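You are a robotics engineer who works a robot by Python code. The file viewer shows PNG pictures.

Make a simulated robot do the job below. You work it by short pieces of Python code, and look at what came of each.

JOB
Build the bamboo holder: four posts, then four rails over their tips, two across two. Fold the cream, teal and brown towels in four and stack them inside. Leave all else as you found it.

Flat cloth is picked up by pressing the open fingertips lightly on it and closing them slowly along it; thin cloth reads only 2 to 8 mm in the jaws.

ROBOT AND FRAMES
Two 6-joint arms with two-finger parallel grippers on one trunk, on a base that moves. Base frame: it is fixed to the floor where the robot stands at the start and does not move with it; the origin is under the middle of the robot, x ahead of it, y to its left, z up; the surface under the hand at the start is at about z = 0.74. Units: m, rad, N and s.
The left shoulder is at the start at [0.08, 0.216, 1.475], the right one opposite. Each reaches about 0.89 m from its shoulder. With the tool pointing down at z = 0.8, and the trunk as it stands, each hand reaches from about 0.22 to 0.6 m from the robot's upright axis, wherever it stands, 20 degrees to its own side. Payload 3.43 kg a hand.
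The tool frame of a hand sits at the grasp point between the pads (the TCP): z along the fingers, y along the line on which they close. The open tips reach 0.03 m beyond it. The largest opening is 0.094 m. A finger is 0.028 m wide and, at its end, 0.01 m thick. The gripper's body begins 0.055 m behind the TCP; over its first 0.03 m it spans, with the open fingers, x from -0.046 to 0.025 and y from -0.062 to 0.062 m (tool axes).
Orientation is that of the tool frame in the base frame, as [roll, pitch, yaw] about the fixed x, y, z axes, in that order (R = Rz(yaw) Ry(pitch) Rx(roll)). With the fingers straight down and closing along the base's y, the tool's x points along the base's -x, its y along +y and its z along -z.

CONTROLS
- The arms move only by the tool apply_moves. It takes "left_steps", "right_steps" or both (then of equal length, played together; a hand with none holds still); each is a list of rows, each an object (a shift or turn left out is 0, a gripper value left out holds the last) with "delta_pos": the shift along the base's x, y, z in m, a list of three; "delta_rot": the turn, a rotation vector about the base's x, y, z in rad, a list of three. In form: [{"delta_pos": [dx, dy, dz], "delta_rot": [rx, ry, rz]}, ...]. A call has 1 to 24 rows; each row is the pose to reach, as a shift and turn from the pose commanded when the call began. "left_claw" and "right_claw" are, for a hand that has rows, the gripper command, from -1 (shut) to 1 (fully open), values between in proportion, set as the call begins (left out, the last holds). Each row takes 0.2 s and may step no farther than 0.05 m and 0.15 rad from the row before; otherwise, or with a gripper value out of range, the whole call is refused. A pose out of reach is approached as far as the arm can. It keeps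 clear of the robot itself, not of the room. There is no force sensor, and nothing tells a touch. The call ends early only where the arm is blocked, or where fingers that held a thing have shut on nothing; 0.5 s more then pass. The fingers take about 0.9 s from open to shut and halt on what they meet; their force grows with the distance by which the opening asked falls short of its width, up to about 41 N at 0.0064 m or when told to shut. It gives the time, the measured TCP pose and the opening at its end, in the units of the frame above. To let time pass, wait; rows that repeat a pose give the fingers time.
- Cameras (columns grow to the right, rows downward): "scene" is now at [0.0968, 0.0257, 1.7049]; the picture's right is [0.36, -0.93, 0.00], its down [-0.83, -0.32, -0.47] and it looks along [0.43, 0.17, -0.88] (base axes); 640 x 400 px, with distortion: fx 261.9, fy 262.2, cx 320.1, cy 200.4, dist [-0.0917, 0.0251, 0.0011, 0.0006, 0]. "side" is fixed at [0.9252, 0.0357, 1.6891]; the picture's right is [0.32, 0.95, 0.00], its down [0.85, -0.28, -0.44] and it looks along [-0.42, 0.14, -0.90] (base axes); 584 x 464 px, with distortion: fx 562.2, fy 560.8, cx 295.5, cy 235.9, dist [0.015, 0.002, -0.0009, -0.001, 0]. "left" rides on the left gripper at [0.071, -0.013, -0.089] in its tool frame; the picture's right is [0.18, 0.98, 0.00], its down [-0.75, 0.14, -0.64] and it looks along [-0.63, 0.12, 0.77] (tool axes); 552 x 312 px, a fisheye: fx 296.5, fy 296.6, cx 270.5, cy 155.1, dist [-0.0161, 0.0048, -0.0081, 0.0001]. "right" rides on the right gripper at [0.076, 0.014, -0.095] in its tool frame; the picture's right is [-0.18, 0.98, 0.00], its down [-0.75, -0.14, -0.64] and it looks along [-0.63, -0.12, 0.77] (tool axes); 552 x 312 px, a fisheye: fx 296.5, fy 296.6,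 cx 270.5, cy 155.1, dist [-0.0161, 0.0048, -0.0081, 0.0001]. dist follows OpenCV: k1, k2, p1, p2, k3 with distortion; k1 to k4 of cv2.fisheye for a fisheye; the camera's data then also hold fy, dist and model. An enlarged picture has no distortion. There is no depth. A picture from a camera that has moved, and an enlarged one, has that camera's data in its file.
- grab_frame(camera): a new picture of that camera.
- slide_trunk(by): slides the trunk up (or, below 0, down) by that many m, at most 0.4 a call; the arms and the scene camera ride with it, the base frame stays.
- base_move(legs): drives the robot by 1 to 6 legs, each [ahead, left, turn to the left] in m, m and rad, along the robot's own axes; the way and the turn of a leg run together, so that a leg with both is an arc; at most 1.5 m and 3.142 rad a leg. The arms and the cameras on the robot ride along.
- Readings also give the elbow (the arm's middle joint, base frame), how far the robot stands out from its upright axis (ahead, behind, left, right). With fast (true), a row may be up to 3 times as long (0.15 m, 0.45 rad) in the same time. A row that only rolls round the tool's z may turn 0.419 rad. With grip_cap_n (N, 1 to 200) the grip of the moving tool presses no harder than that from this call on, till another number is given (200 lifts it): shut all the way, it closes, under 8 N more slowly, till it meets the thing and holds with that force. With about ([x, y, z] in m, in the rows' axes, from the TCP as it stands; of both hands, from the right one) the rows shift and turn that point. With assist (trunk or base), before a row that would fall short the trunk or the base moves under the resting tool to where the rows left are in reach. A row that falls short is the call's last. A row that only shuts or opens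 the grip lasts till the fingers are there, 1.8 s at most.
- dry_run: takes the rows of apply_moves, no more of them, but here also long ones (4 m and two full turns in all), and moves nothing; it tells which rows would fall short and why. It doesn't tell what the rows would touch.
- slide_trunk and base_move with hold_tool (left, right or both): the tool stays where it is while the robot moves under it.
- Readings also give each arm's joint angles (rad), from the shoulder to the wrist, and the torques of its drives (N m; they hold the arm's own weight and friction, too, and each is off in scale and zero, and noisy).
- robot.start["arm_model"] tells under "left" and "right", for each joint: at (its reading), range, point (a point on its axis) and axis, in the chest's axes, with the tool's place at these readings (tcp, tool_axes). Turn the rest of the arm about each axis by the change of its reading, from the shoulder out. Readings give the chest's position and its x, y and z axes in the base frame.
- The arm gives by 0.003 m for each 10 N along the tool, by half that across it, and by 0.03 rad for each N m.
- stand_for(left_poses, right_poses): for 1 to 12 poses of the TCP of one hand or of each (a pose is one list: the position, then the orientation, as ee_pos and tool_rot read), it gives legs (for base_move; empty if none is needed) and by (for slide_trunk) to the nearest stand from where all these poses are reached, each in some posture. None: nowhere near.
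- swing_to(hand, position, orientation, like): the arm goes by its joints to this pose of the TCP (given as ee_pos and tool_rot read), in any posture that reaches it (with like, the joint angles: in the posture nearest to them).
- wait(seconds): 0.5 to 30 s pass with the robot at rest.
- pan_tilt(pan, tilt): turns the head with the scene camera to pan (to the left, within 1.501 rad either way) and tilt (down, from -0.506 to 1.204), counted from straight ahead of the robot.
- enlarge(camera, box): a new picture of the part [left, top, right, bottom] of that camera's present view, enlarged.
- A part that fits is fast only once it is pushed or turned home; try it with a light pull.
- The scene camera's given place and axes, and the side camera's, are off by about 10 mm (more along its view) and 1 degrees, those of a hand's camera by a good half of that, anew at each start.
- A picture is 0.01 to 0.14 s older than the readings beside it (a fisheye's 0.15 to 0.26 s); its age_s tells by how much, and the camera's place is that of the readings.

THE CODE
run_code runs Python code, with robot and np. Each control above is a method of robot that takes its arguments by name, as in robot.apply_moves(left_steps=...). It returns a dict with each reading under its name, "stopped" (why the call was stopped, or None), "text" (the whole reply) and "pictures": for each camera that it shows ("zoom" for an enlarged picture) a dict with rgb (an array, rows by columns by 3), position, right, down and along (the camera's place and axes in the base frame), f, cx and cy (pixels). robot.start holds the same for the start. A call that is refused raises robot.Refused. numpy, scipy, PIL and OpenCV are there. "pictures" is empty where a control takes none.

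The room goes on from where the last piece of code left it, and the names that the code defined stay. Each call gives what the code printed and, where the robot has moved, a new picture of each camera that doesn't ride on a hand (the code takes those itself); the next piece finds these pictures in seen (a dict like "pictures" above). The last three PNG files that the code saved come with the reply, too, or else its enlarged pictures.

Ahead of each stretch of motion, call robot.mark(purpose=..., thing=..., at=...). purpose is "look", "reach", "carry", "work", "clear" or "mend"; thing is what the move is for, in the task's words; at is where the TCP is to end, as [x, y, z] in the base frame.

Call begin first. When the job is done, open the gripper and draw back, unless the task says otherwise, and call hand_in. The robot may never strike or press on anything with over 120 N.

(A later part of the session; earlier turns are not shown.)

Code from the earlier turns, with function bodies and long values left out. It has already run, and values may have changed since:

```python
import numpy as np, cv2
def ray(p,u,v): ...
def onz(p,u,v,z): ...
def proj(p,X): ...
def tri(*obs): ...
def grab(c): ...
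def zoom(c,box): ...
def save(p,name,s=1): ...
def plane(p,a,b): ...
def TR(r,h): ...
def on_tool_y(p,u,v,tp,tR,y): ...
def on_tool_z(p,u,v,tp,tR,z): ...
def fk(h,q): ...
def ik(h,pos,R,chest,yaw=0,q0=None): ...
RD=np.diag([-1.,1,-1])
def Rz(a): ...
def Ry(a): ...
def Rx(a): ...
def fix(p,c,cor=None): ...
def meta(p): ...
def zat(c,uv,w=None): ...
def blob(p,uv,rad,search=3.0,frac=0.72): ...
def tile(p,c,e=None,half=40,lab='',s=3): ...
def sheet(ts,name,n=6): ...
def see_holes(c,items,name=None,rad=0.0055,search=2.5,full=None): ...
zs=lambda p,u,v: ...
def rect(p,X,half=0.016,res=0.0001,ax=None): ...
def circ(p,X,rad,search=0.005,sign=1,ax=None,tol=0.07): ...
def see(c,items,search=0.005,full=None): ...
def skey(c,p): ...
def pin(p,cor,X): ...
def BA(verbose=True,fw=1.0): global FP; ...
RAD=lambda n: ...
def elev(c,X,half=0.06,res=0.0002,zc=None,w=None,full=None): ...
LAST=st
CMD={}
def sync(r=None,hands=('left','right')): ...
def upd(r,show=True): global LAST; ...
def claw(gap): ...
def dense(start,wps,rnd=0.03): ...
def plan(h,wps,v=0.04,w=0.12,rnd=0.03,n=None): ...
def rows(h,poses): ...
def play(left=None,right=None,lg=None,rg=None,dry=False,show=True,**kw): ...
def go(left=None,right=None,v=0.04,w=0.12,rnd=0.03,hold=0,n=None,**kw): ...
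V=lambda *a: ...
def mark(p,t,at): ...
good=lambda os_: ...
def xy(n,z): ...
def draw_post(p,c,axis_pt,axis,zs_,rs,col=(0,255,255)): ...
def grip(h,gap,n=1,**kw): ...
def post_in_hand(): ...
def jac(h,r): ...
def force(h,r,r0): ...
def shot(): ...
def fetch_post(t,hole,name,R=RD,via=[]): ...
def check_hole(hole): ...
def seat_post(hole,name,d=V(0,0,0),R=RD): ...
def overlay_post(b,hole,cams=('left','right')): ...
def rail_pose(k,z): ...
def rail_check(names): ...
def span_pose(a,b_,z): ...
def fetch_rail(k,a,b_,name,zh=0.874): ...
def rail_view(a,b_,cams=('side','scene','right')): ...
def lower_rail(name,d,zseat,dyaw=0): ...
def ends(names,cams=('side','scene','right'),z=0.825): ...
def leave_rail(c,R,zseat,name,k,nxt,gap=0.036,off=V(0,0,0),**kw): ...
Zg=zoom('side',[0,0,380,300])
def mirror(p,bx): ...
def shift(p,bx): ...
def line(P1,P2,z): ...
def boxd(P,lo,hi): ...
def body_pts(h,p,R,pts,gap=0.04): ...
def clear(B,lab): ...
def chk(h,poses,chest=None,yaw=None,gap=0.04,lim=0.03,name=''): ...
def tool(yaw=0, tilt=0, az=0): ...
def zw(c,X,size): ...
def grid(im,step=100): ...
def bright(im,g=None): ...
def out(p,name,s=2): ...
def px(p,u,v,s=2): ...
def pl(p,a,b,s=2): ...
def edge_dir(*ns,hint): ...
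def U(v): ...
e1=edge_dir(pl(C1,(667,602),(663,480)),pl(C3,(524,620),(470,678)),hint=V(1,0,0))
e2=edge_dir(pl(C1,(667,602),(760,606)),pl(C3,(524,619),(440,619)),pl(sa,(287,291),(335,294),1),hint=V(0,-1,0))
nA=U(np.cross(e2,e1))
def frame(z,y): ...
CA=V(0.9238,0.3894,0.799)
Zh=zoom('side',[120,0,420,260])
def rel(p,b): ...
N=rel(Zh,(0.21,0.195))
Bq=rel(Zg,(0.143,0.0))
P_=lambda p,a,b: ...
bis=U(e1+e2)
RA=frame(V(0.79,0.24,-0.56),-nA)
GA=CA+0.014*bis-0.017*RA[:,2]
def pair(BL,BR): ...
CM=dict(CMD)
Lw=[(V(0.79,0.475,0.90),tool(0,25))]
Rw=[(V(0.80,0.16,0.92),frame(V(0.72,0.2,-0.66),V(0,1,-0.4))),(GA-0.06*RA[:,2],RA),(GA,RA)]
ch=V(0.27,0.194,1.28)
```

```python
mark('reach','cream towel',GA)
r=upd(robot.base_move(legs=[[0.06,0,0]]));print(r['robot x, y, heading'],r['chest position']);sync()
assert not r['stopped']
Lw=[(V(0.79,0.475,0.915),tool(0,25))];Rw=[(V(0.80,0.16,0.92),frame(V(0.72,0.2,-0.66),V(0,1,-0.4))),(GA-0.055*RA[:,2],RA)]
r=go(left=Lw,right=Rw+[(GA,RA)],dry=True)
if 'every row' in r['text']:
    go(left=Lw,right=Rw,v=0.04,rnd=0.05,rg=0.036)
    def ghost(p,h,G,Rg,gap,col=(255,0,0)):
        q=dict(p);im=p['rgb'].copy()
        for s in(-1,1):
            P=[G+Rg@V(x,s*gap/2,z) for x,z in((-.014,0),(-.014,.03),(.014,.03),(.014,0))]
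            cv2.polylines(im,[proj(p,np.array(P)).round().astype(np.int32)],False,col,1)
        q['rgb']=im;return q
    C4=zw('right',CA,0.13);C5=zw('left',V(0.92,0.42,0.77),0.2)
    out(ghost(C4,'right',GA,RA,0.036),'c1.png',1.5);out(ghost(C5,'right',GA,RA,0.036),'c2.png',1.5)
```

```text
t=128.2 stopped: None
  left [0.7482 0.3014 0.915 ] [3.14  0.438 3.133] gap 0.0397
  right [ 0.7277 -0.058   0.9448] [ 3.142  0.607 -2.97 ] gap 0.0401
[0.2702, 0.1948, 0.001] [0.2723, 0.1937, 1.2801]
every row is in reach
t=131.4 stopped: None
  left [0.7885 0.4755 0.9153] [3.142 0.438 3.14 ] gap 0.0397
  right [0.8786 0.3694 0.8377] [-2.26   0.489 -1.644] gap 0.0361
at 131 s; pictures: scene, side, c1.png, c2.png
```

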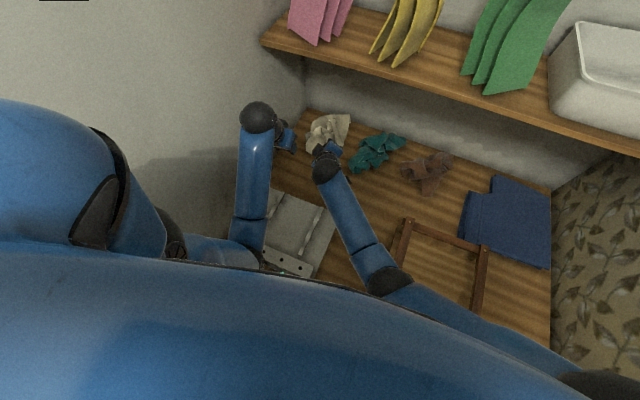

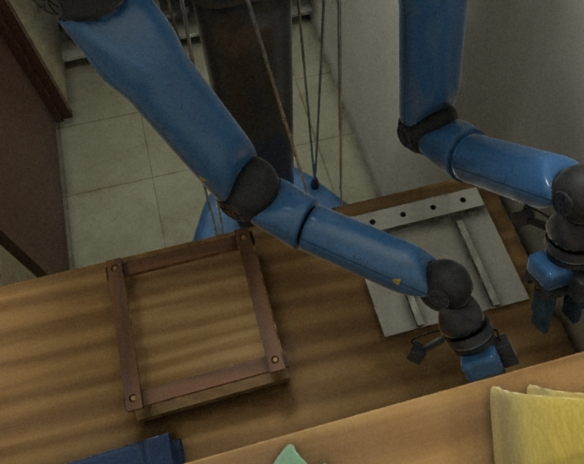

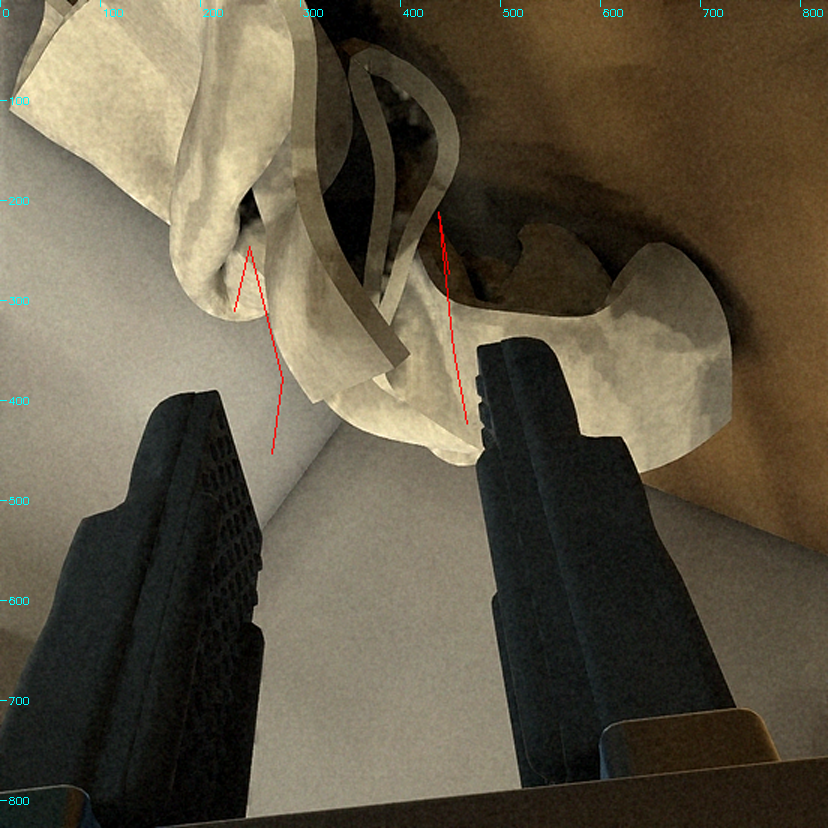

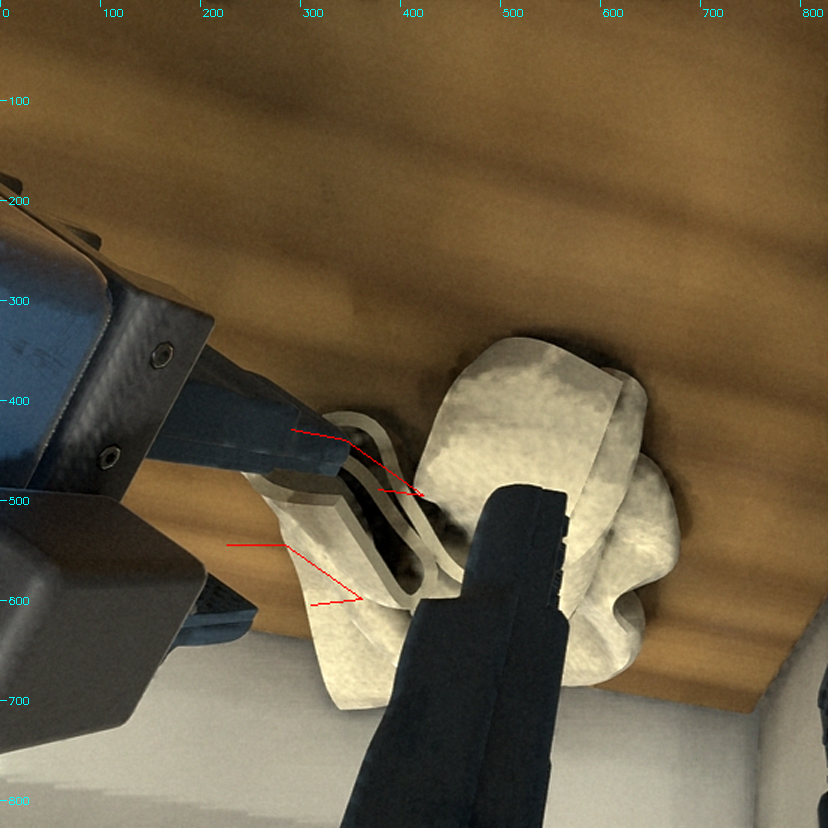

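```python
go(right=[(GA+V(0.001,0,0.001),RA)],v=0.025,show=False)
grip('right',0)
C4=zw('right',CA,0.13);C5=zw('left',V(0.92,0.42,0.77),0.2)
out(C4,'c1.png',1.5);out(C5,'c2.png',1.5)
```

```text
t=133.5 stopped: None
  left [0.7884 0.4753 0.9153] [3.142 0.438 3.14 ] gap 0.0397
  right [0.9232 0.3823 0.8077] [-2.26   0.49  -1.646] gap 0.0028
at 134 s; pictures: scene, side, c1.png, c2.png
```

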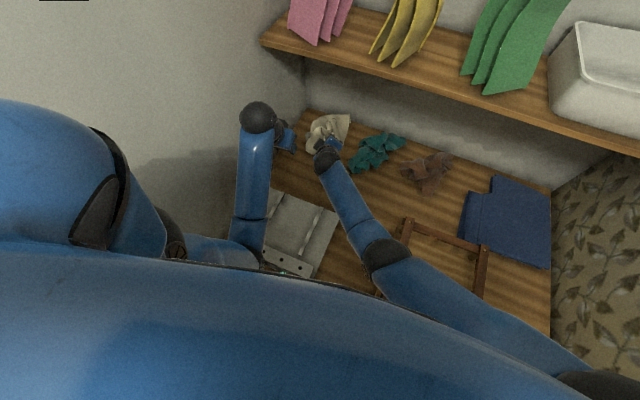

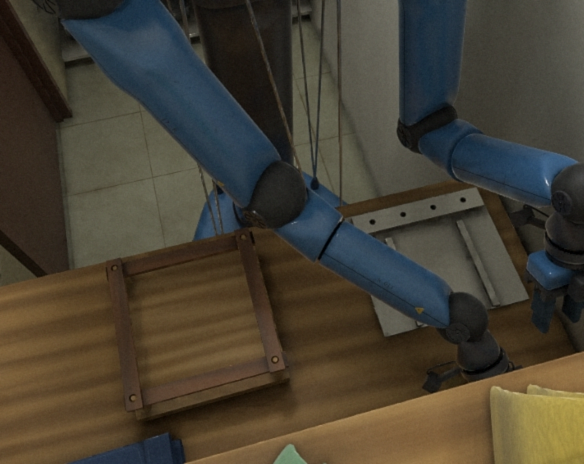

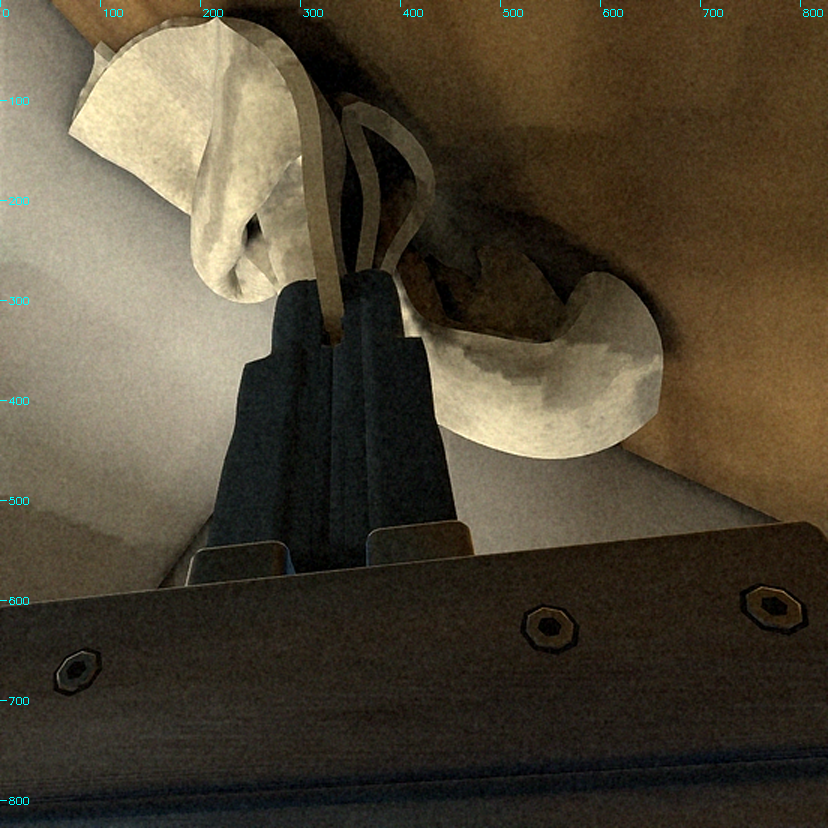

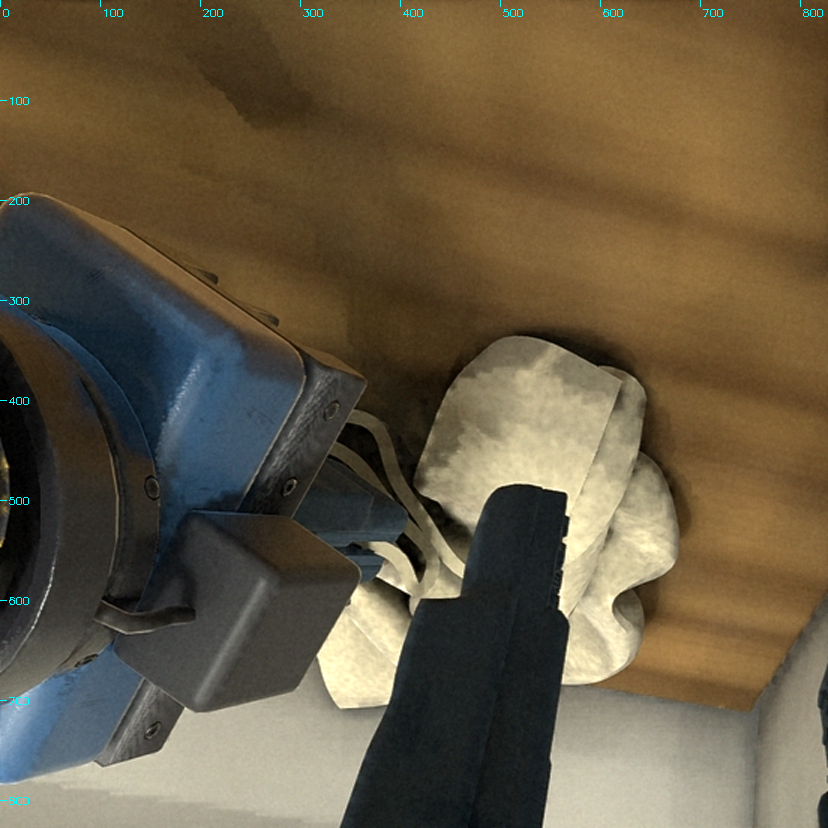

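```python
mark('work','cream towel',V(0.80,0.29,0.86))
Rw=[(V(0.885,0.35,0.85),RA),(V(0.80,0.29,0.86),frame(V(0.70,0.35,-0.62),-nA))]
chk('right',plan('right',Rw,n=5))
go(right=Rw,v=0.025)
Xc=V(0.92,0.40,0.78)
C1=zw('scene',Xc,0.42);C2=zw('left',Xc,0.26);C3=zw('right',Xc,0.24)
out(C1,'c1.png');out(C2,'c2.png',1.5);out(C3,'c3.png',1.5)
```

```text
right ik err 0.000 q end [-0.67  0.11  0.    1.78 -0.19 -1.   -0.69] {}
t=135.6 stopped: None
  left [0.7883 0.4752 0.9154] [3.142 0.438 3.14 ] gap 0.0397
  right [0.7981 0.2896 0.8605] [-2.354  0.499 -1.548] gap 0.0028
at 136 s; pictures: scene, side, c1.png, c2.png, c3.png
```

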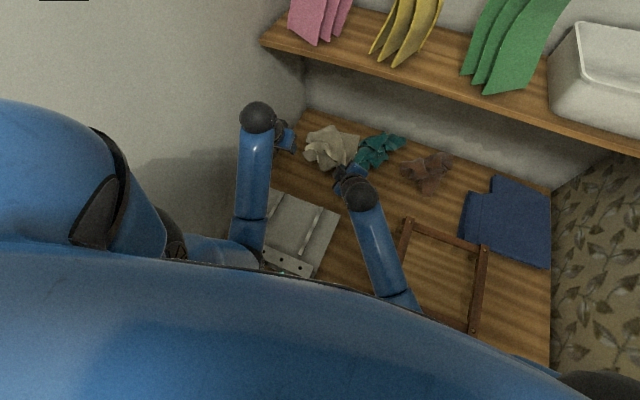

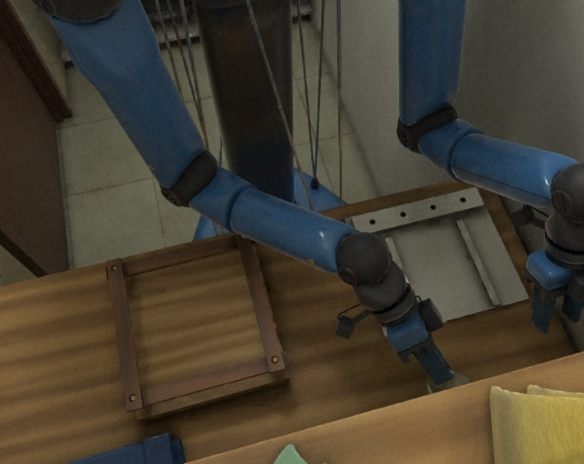

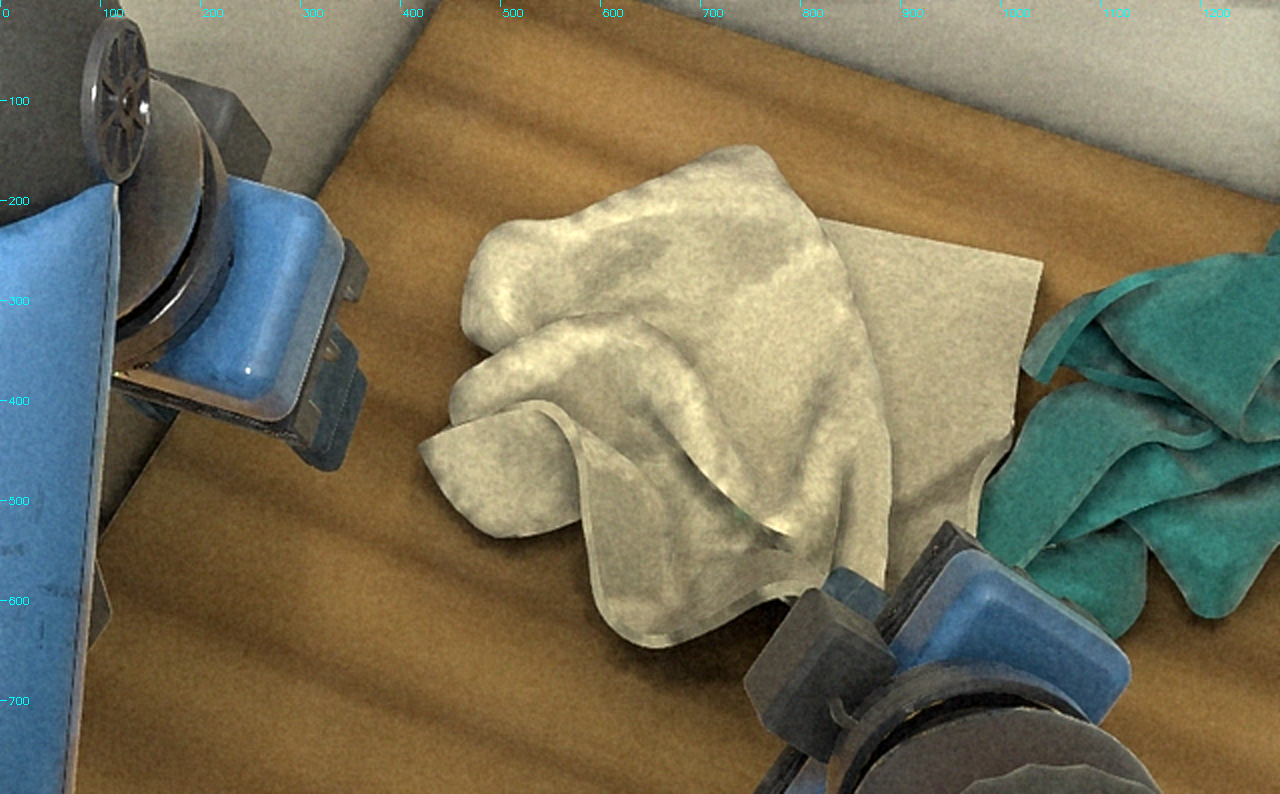

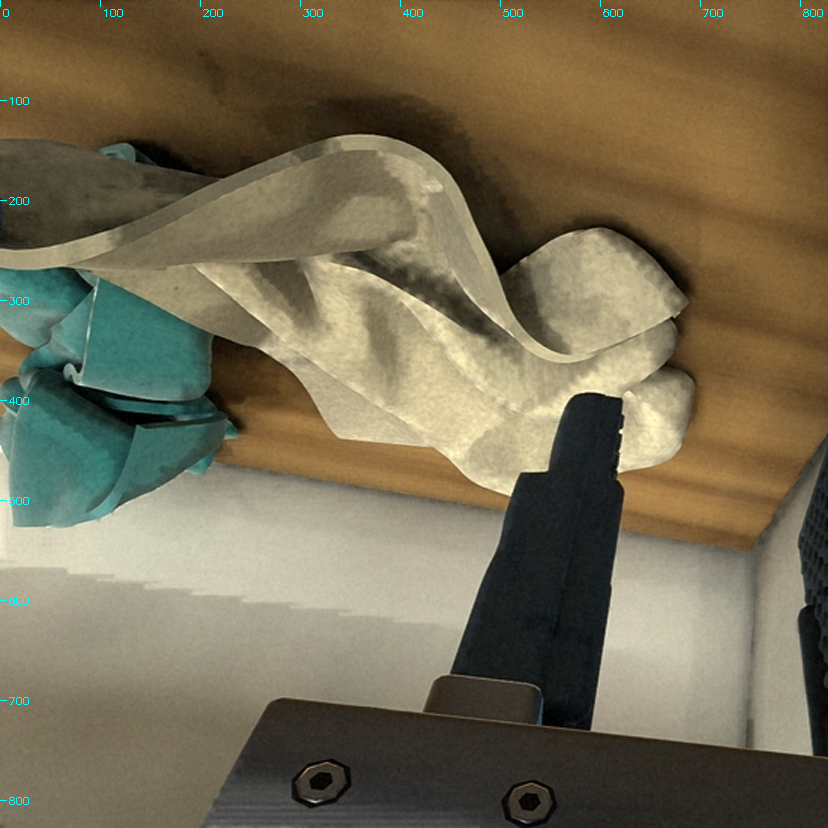

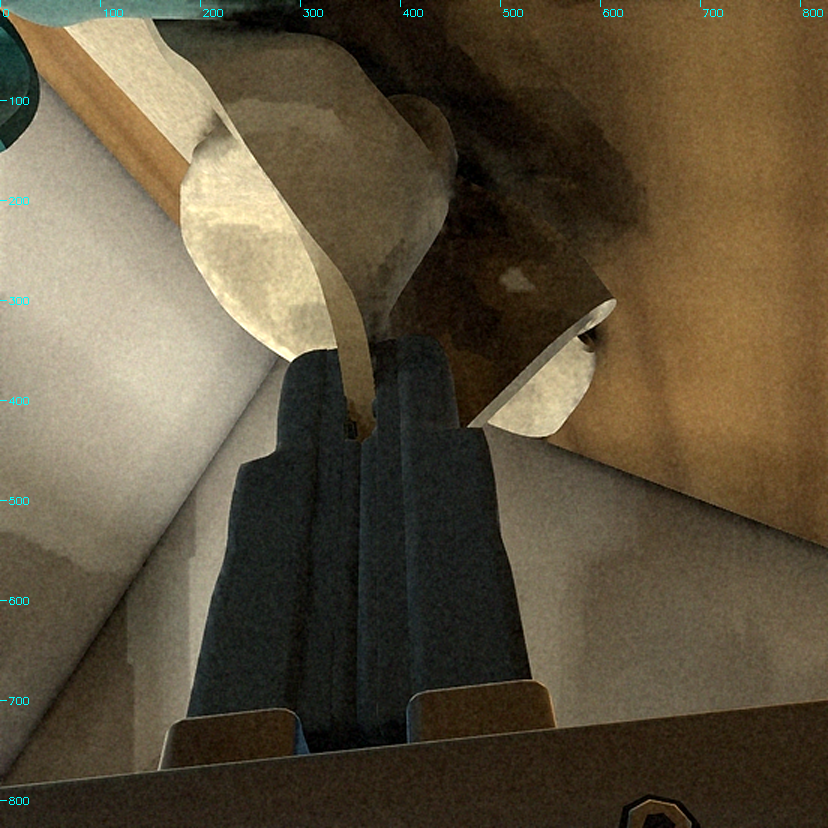

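```python
s=1.5
for n,ob in dict(D=[px(C1,420,444),px(C2,688,302,s)],arc=[px(C1,548,404),px(C2,555,357,s)],low=[px(C1,500,537),px(C2,595,229,s)],B=[px(C1,1042,263),px(C2,338,438,s)],sag=[px(C1,650,642),px(C2,370,142,s)]).items(): print(n,*tri(*ob))
def curve(p1,pts1,s1,p2,pts2,s2):
    # 3-D points of a curve given as polylines in two pictures
    P2=np.array(pts2,float);t=np.r_[0,np.cumsum(np.linalg.norm(np.diff(P2,axis=0),axis=1))];tt=np.linspace(0,t[-1],150)
    Q=np.stack([np.interp(tt,t,P2[:,0]),np.interp(tt,t,P2[:,1])],1);res=[]
    for a in pts1:
        c=[tri(px(p1,*a,s1),px(p2,*q,s2)) for q in Q];i=int(np.argmin([x[1][0]+x[1][1] for x in c]));res.append(c[i][0]);print('  ',a,c[i][0],c[i][1],Q[i].round())
    return np.array(res)
curve(C1,[(450,428),(490,415),(525,404)],2,C2,[(688,302),(675,315),(640,332),(600,350),(560,358)],s)
curve(C1,[(435,480),(460,515),(500,537),(550,530)],2,C2,[(688,302),(660,270),(625,240),(595,229),(550,242),(505,272)],s);
```

```text
D [0.8975 0.4703 0.7542] [0.0006, 0.0006]
arc [0.9018 0.425  0.7886] [0.0017, 0.0017]
low [0.874  0.4328 0.75  ] [0.0004, 0.0004]
B [1.0544 0.2955 0.7463] [0.0001, 0.0001]
sag [0.8389 0.368  0.7697] [0.0006, 0.0006]
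   (450, 428) [0.913  0.466  0.7471] [0.0, 0.0] [675. 315.]
   (490, 415) [0.9144 0.4516 0.7588] [0.0, 0.0] [637. 334.]
   (525, 404) [0.9183 0.4403 0.765 ] [0.0, 0.0] [606. 347.]
   (435, 480) [0.8852 0.4603 0.7551] [0.0, 0.0] [666. 277.]
   (460, 515) [0.8761 0.4479 0.7533] [0.0001, 0.0001] [636. 249.]
   (500, 537) [0.8756 0.4335 0.7482] [0.0, 0.0] [598. 230.]
   (550, 530) [0.8965 0.4236 0.7299] [0.0, 0.0] [578. 234.]
at 136 s; pictures: none, as the robot has not moved
```

```python
RDg=tool(72,0);GD=V(0.894,0.4565,0.772)
Lw=[(GD+V(-0.01,0,0.075),RDg),(GD+V(0,0,0.05),RDg)]
BL=chk('left',plan('left',Lw+[(GD,RDg)],n=8),gap=0.046);pair(BL,chk('right',[CMD['right']])*8)
r=go(left=Lw+[(GD,RDg)],dry=True)
if 'every row' in r['text']:
    mark('reach','cream towel',GD)
    go(left=Lw,v=0.035,w=0.14,lg=0.046)
    C2=zw('left',GD-V(0,0,0.02),0.13);C1=zw('scene',GD,0.2)
    out(ghost(C2,'left',GD,RDg,0.046),'c2.png',1.5);out(ghost(C1,'left',GD,RDg,0.046),'c1.png',1.5)
```

```text
left ik err 0.000 q end [ 0.09  0.56  0.    1.07  0.   -1.63  1.17] {'shelf': (0.029, 'fore'), 'lwall': (0.021, 'body'), 'table': (0.02, 'finger')}
 right ik err 0.000 q end [-0.67  0.11  0.    1.77 -0.19 -1.   -0.69] {}
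  arms apart 0.054 at 7
every row is in reach
t=138.9 stopped: None
  left [0.8934 0.4562 0.8229] [ 3.138  0.004 -1.89 ] gap 0.0457
  right [0.7988 0.2898 0.8609] [-2.354  0.499 -1.55 ] gap 0.0028
at 139 s; pictures: scene, side, c2.png, c1.png
```

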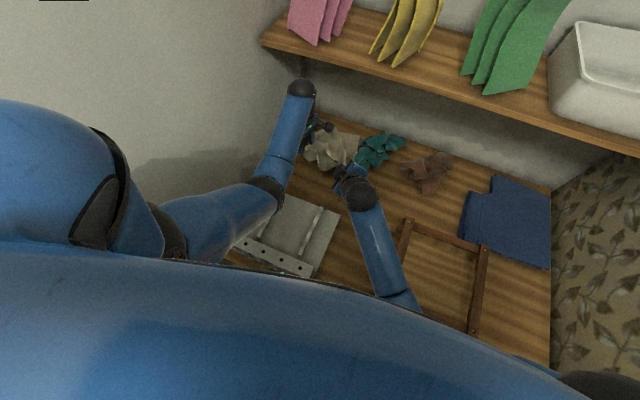

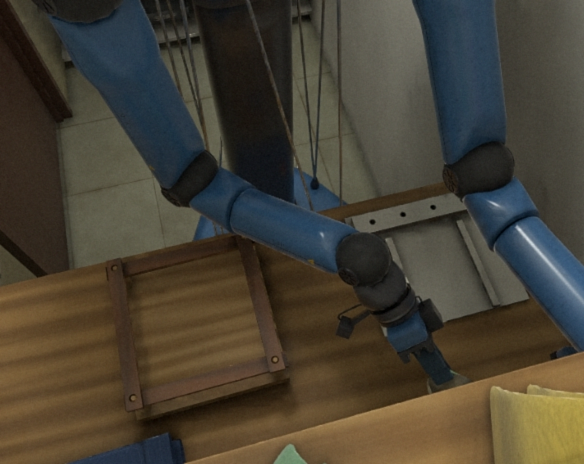

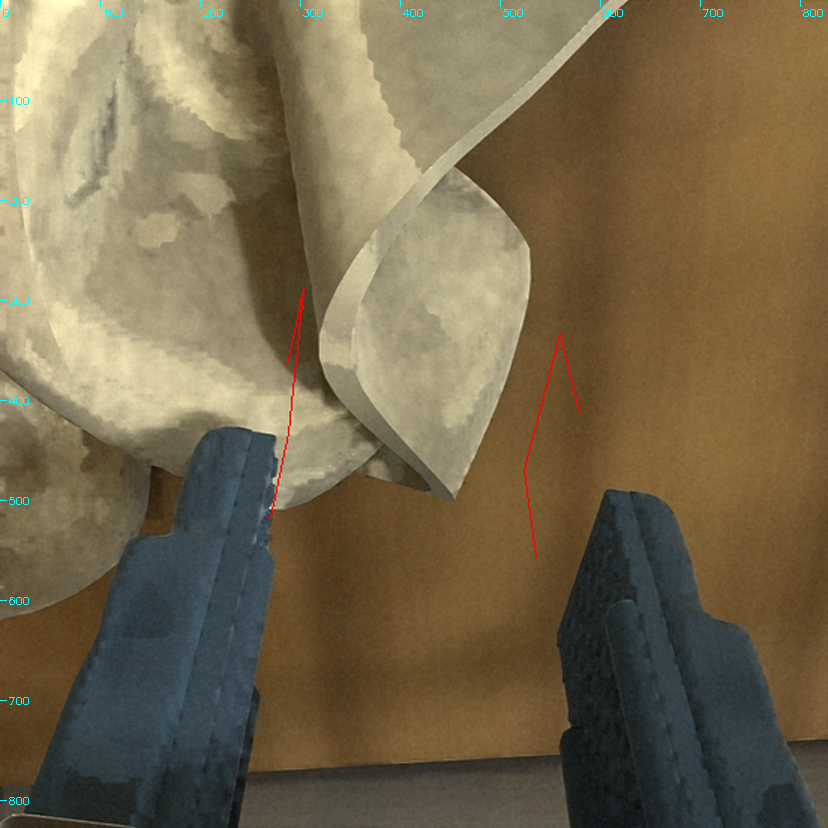

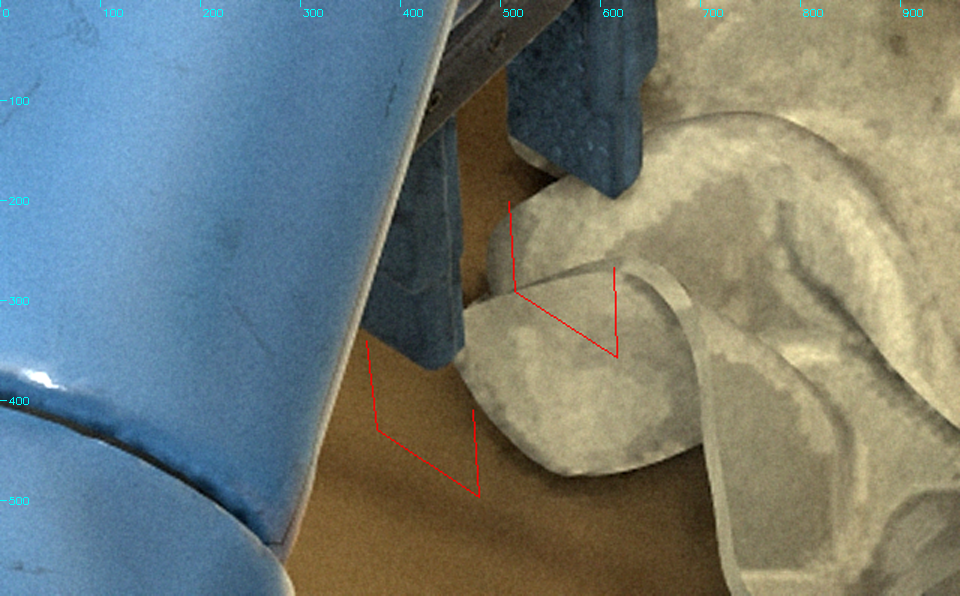

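```python
for n,ob in dict(apex=[px(C1,625,264,s),px(C2,338,345,s)],low=[px(C1,570,474,s),px(C2,529,262,s)],foldtip=[px(C1,490,262,s),px(C2,330,492,s)],foldtop=[px(C1,640,180,s),px(C2,200,400,s)]).items(): print(n,*tri(*ob))
print(onz(*px(C2,456,498,s),0.7542))
curve(C1,[(490,297),(530,283),(580,269),(625,262),(670,285),(700,350)],s,C2,[(456,498),(400,450),(345,395),(325,355),(345,290),(390,220),(460,155),(540,80)],s)
curve(C1,[(475,410),(520,455),(570,474),(640,466)],s,C2,[(456,498),(490,420),(520,330),(530,262),(505,205),(455,168)],s);
```

```text
apex [0.9013 0.4287 0.7873] [0.0012, 0.0012]
low [0.8728 0.4322 0.7527] [0.0005, 0.0005]
foldtip [0.9108 0.4639 0.7631] [0.0004, 0.0004]
foldtop [0.9218 0.4334 0.7882] [0.0009, 0.0009]
[0.8896 0.4741 0.7542]
   (490, 297) [0.8916 0.4556 0.7777] [0.0, 0.0] [433. 479.]
   (530, 283) [0.8954 0.4483 0.781 ] [0.0001, 0.0001] [402. 452.]
   (580, 269) [0.9001 0.4391 0.7839] [0.0001, 0.0001] [360. 410.]
   (625, 262) [0.9027 0.4303 0.7869] [0.0001, 0.0001] [330. 365.]
   (670, 285) [0.8981 0.4188 0.7901] [0.0001, 0.0001] [347. 288.]
   (700, 350) [0.8856 0.4079 0.7891] [0.0, 0.0] [432. 181.]
   (475, 410) [0.8803 0.4557 0.7538] [0.0001, 0.0001] [496. 401.]
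   (520, 455) [0.8749 0.4437 0.7508] [0.0001, 0.0001] [521. 325.]
   (570, 474) [0.8731 0.4319 0.7522] [0.0001, 0.0001] [527. 256.]
   (640, 466) [0.881  0.4194 0.7505] [0.0, 0.0] [469. 178.]
at 139 s; pictures: none, as the robot has not moved
```

```python
RDg=tool(90,0);GD=V(0.8835,0.457,0.782)
go(left=[(GD+V(0,0,0.034),RDg),(GD,RDg)],v=0.015,w=0.12,rnd=0.004,lg=0.038,show=False)
C2=zw('left',GD-V(0,0,0.02),0.13);out(C2,'c1.png',1.5)
grip('left',0)
C2=zw('left',GD-V(0,0,0.02),0.13);out(C2,'c2.png',1.5)
```

```text
t=141.5 stopped: None
  left [0.8829 0.4568 0.7842] [-3.142  0.003 -1.574] gap 0.003
  right [0.7985 0.2896 0.8611] [-2.354  0.499 -1.55 ] gap 0.0028
at 142 s; pictures: scene, side, c1.png, c2.png
```

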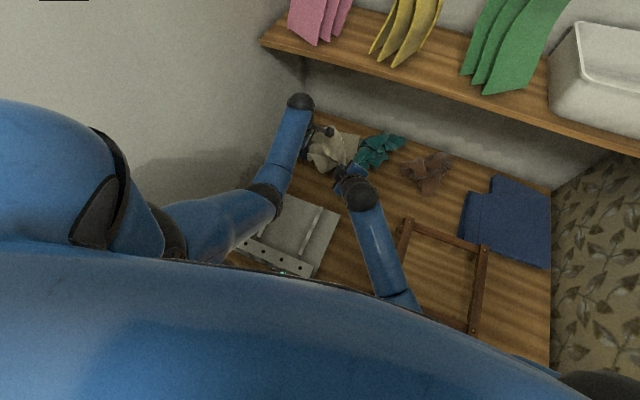

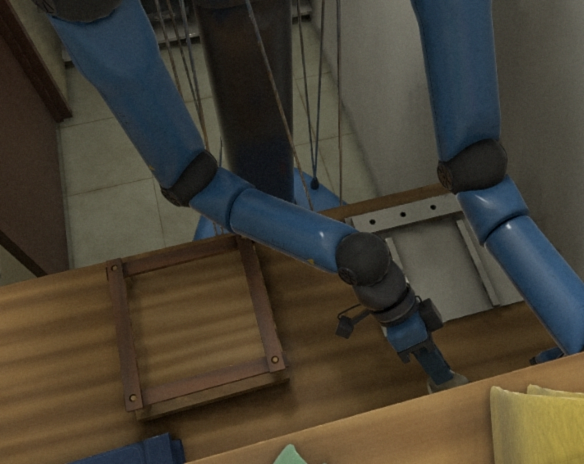

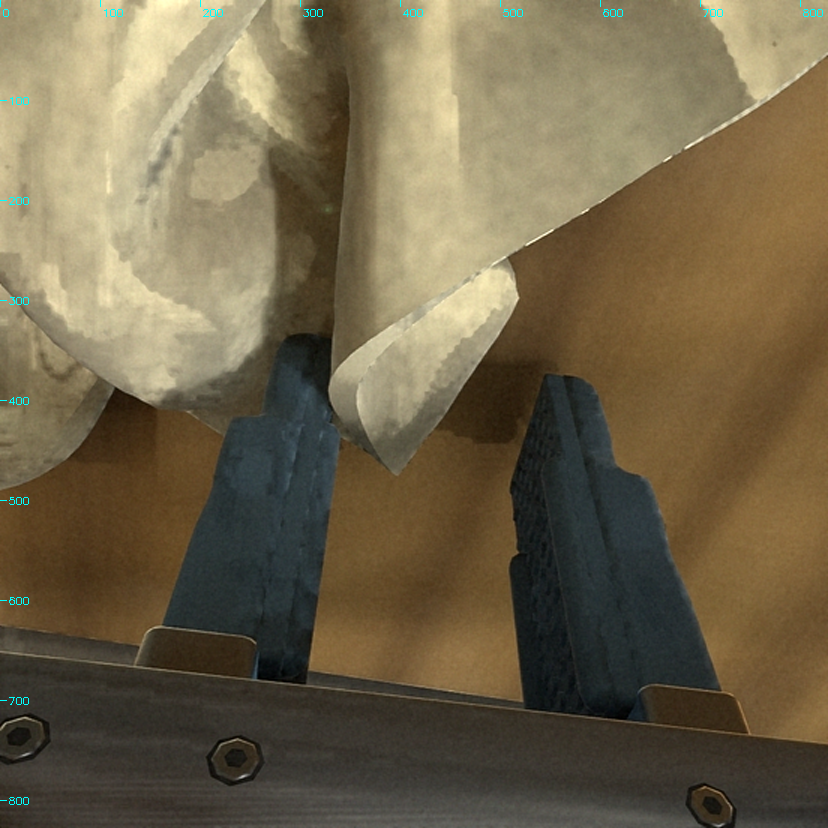

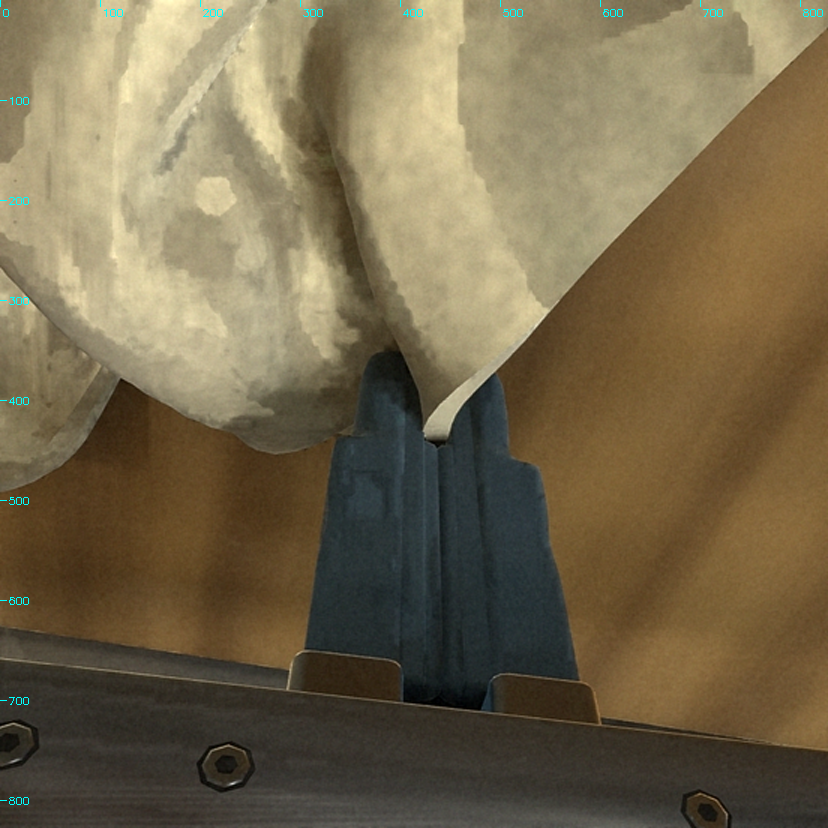

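```python
def hold(lean,fwd,yaw=0):
    # pads facing fore and aft; fingers leaned left by lean and forward by fwd (deg)
    return Rz(np.radians(yaw))@Ry(np.radians(-fwd))@Rx(np.radians(lean))@Rz(np.pi/2)@RD
def tip(p,R): return (V(*p)-0.03*R[:,2],R)
def tips(r=None):
    r=r or LAST;return {h:TR(r,h)[0]+0.03*TR(r,h)[1][:,2] for h in('left','right')}
print(hold(40,15).T,tips())
def both(Lw,Rw,chest=None,n=10,gap=0.005,dry=True):
    pair(chk('left',plan('left',Lw,n=n),chest,gap=gap),chk('right',plan('right',Rw,n=n),chest,gap=gap))
    if dry: return 'every row' in go(left=Lw,right=Rw,dry=True)['text']
Lw=[tip((0.86,0.452,0.81),hold(5,10)),tip((0.79,0.45,0.86),hold(10,20)),tip((0.735,0.445,0.925),hold(15,25))]
Rw=[tip((0.81,0.275,0.855),hold(30,38,-5)),tip((0.775,0.23,0.88),hold(36,30)),tip((0.725,0.20,0.925),hold(40,25))]
both(Lw,Rw)
```

```text
[[ 0.1664 -0.766  -0.6209]
 [-0.9659  0.     -0.2588]
 [ 0.1983  0.6428 -0.7399]] {'left': array([0.8829, 0.4569, 0.7542]), 'right': array([0.8195, 0.3002, 0.8425])}
 left ik err 0.000 q end [-0.08  0.03  0.    2.38 -0.32 -1.97  1.52] {}
 right ik err 0.000 q end [-0.24  0.    0.    2.25  0.58 -1.64 -1.27] {}
  arms apart 0.064 at 3
every row is in reach
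at 142 s; pictures: scene, side
```

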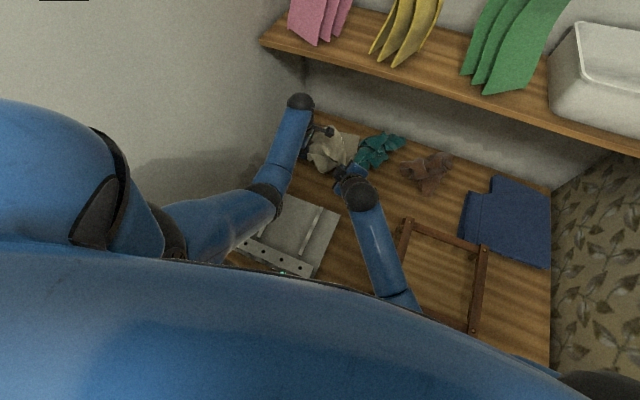

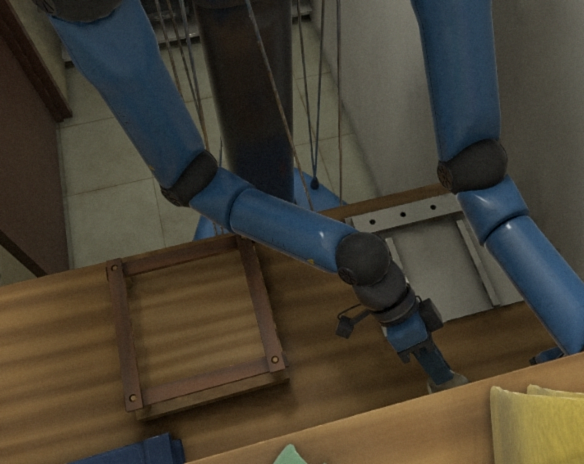

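```python
Lw[-1]=tip((0.735,0.44,0.925),hold(15,25));Rw[-1]=tip((0.725,0.215,0.925),hold(40,25));Rw[-2]=tip((0.775,0.24,0.88),hold(36,30))
mark('work','cream towel',Lw[-1][0]+V(0,0,0.14))
go(left=Lw,right=Rw,v=0.03,rnd=0.04)
r=upd(robot.slide_trunk(by=0.14));sync();print(tips())
Xc=V(0.73,0.33,0.92)
C1=zw('scene',Xc,0.55);C2=zw('side',Xc,0.5);C3=fix(grab('right'),'right')
out(C1,'c1.png');out(C2,'c2.png');out(C3,'c3.png')
```

```text
t=143.8 stopped: None
  left [0.7215 0.4322 0.9517] [-2.695  0.236 -1.457] gap 0.0028
  right [0.7138 0.1953 0.9463] [-2.594  0.623 -1.225] gap 0.0028
t=146.2 stopped: None
  left [0.7217 0.4322 1.0915] [-2.693  0.234 -1.457] gap 0.0028
  right [0.714  0.1959 1.0856] [-2.592  0.623 -1.225] gap 0.0028
{'left': array([0.7339, 0.4399, 1.0652]), 'right': array([0.7237, 0.2153, 1.0648])}
at 147 s; pictures: scene, side, c1.png, c2.png, c3.png
```

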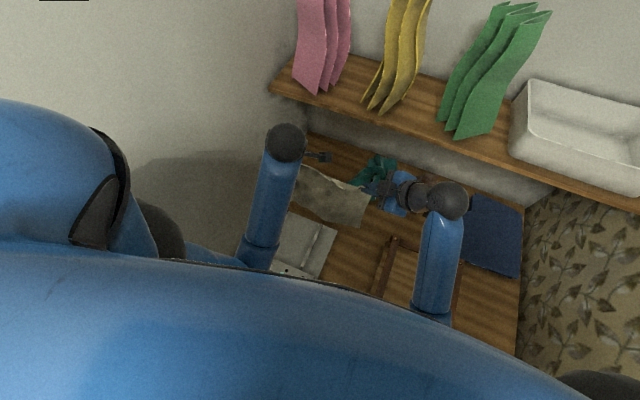

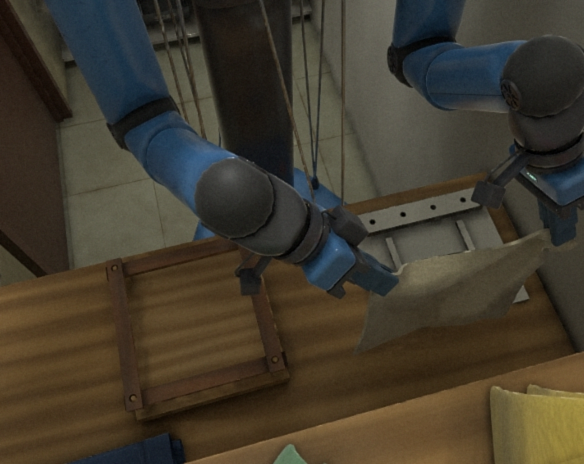

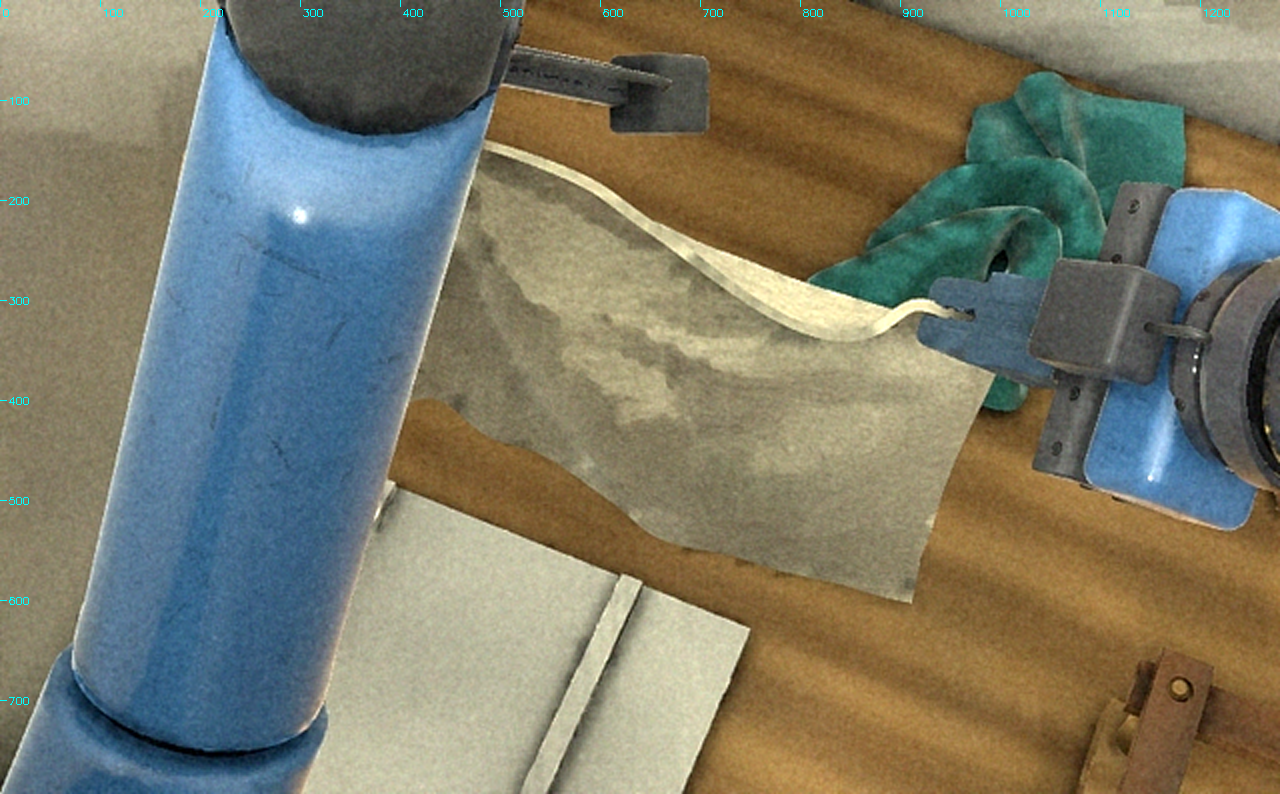

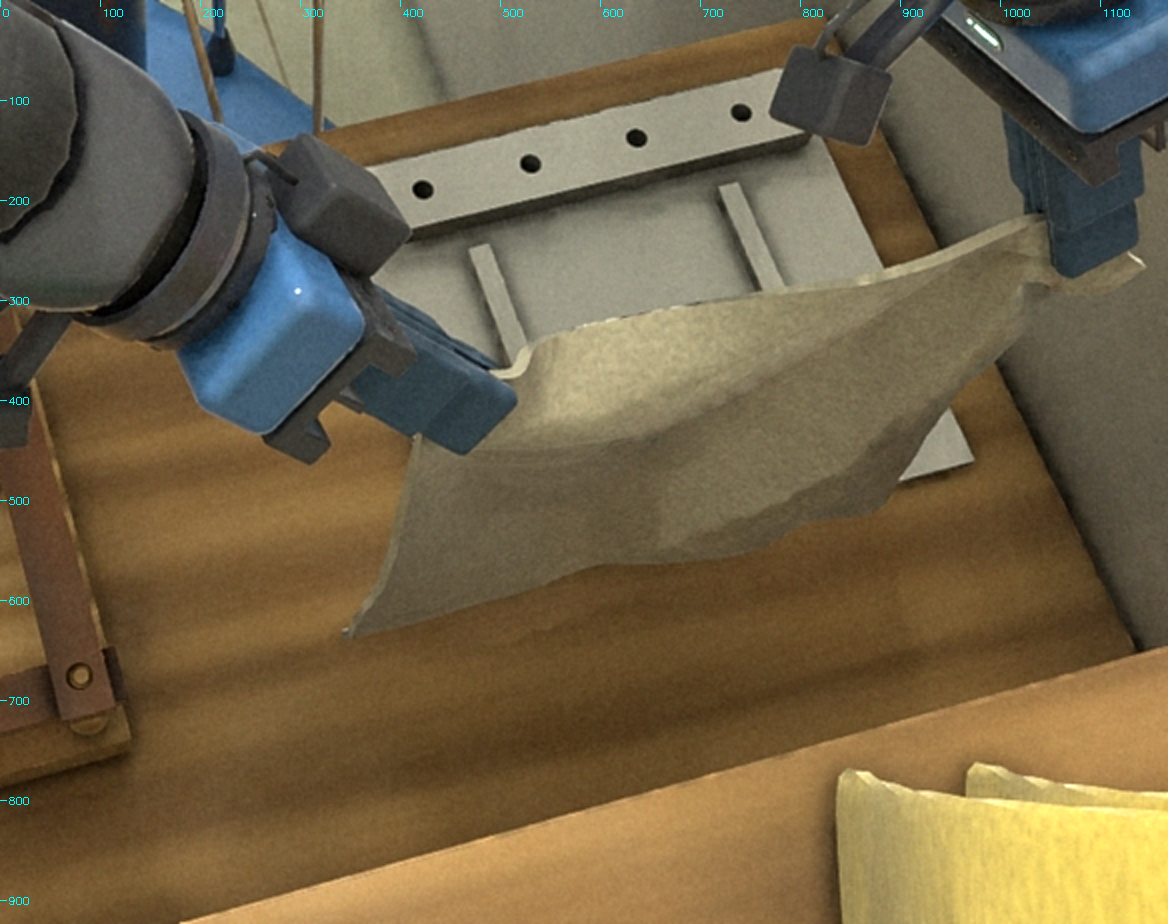

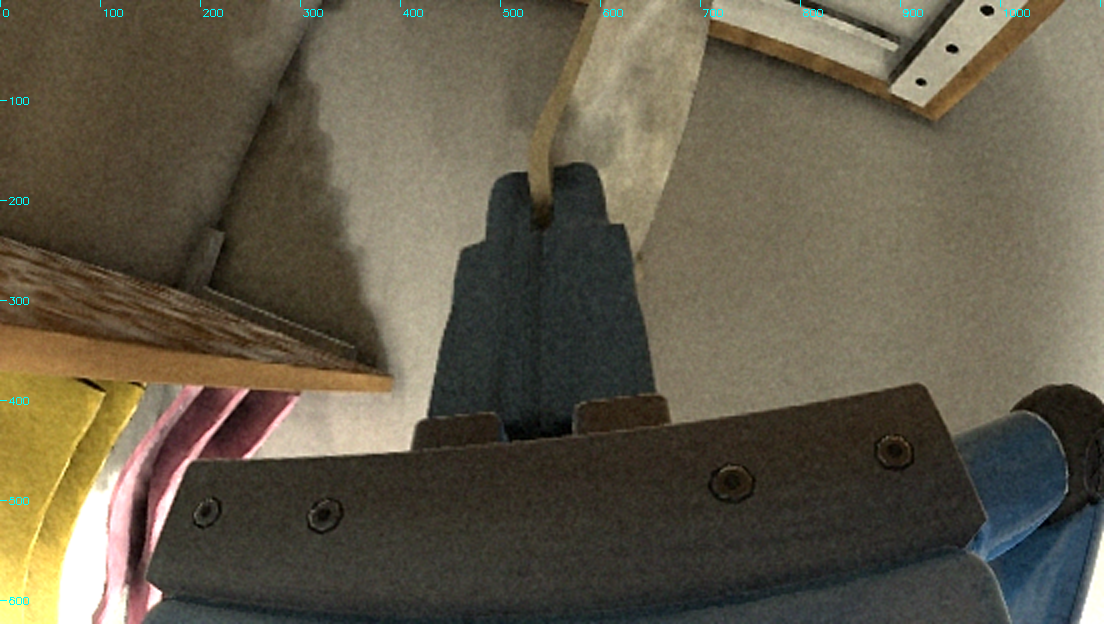

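```python
print('B',*tri(px(C1,912,602),px(C2,343,634)))
top=curve(C1,[(490,148),(560,170),(620,205),(700,262),(780,318),(850,335),(890,318),(920,303),(965,315)],2,C2,[(1040,218),(980,240),(880,275),(750,298),(640,312),(560,330),(530,345),(518,372),(495,372)],2)
print(np.linalg.norm(np.diff(top,axis=0),axis=1).sum())
tl=TR(LAST,'left');tr_=TR(LAST,'right')
for uv in [(1145,265),(1130,255),(1040,218)]: print(uv,on_tool_y(*px(C2,*uv),*tl,0))
for uv in [(415,437),(497,372)]: print(uv,on_tool_y(*px(C2,*uv),*tr_,0))
def onx(p,u,v,x):
    o,d=ray(p,u,v);return o+d*(x-o[0])/d[0]
for z in (0.79,0.80): print(onz(*px(C2,885,508),z),onz(*px(C1,420,398),z),onz(*px(C1,670,542),z))
T1=zw('scene',V(0.95,0.24,0.76),0.4);out(T1,'c1.png')
```

```text
B [0.7264 0.1905 0.8098] [0.0019, 0.0019]
   (490, 148) [0.7275 0.3928 1.0836] [0.0002, 0.0002] [970. 243.]
   (560, 170) [0.728  0.3661 1.0827] [0.0001, 0.0001] [900. 268.]
   (620, 205) [0.7241 0.3414 1.078 ] [0.0001, 0.0001] [825. 285.]
   (700, 262) [0.716  0.3081 1.0702] [0.0003, 0.0003] [721. 302.]
   (780, 318) [0.7076 0.2745 1.0633] [0.0002, 0.0002] [617. 317.]
   (850, 335) [0.7076 0.2486 1.0665] [0.0001, 0.0001] [549. 335.]
   (890, 318) [0.7136 0.2367 1.0758] [0.0001, 0.0001] [528. 350.]
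   (920, 303) [0.7207 0.2283 1.0796] [0.0001, 0.0001] [514. 372.]
   (965, 315) [0.7196 0.2161 1.0855] [0.0041, 0.0041] [495. 372.]
0.19016345655023847
(1145, 265) [-0.0235  0.      0.0588]
(1130, 255) [-0.0181  0.      0.0494]
(1040, 218) [0.0138 0.     0.0069]
(415, 437) [0.0201 0.     0.0191]
(497, 372) [-0.0149  0.      0.025 ]
[0.7461 0.4573 0.79  ] [0.7573 0.4596 0.79  ] [0.7253 0.3129 0.79  ]
[0.748  0.4527 0.8   ] [0.7527 0.4568 0.8   ] [0.7211 0.3118 0.8   ]
at 149 s; pictures: c1.png
```

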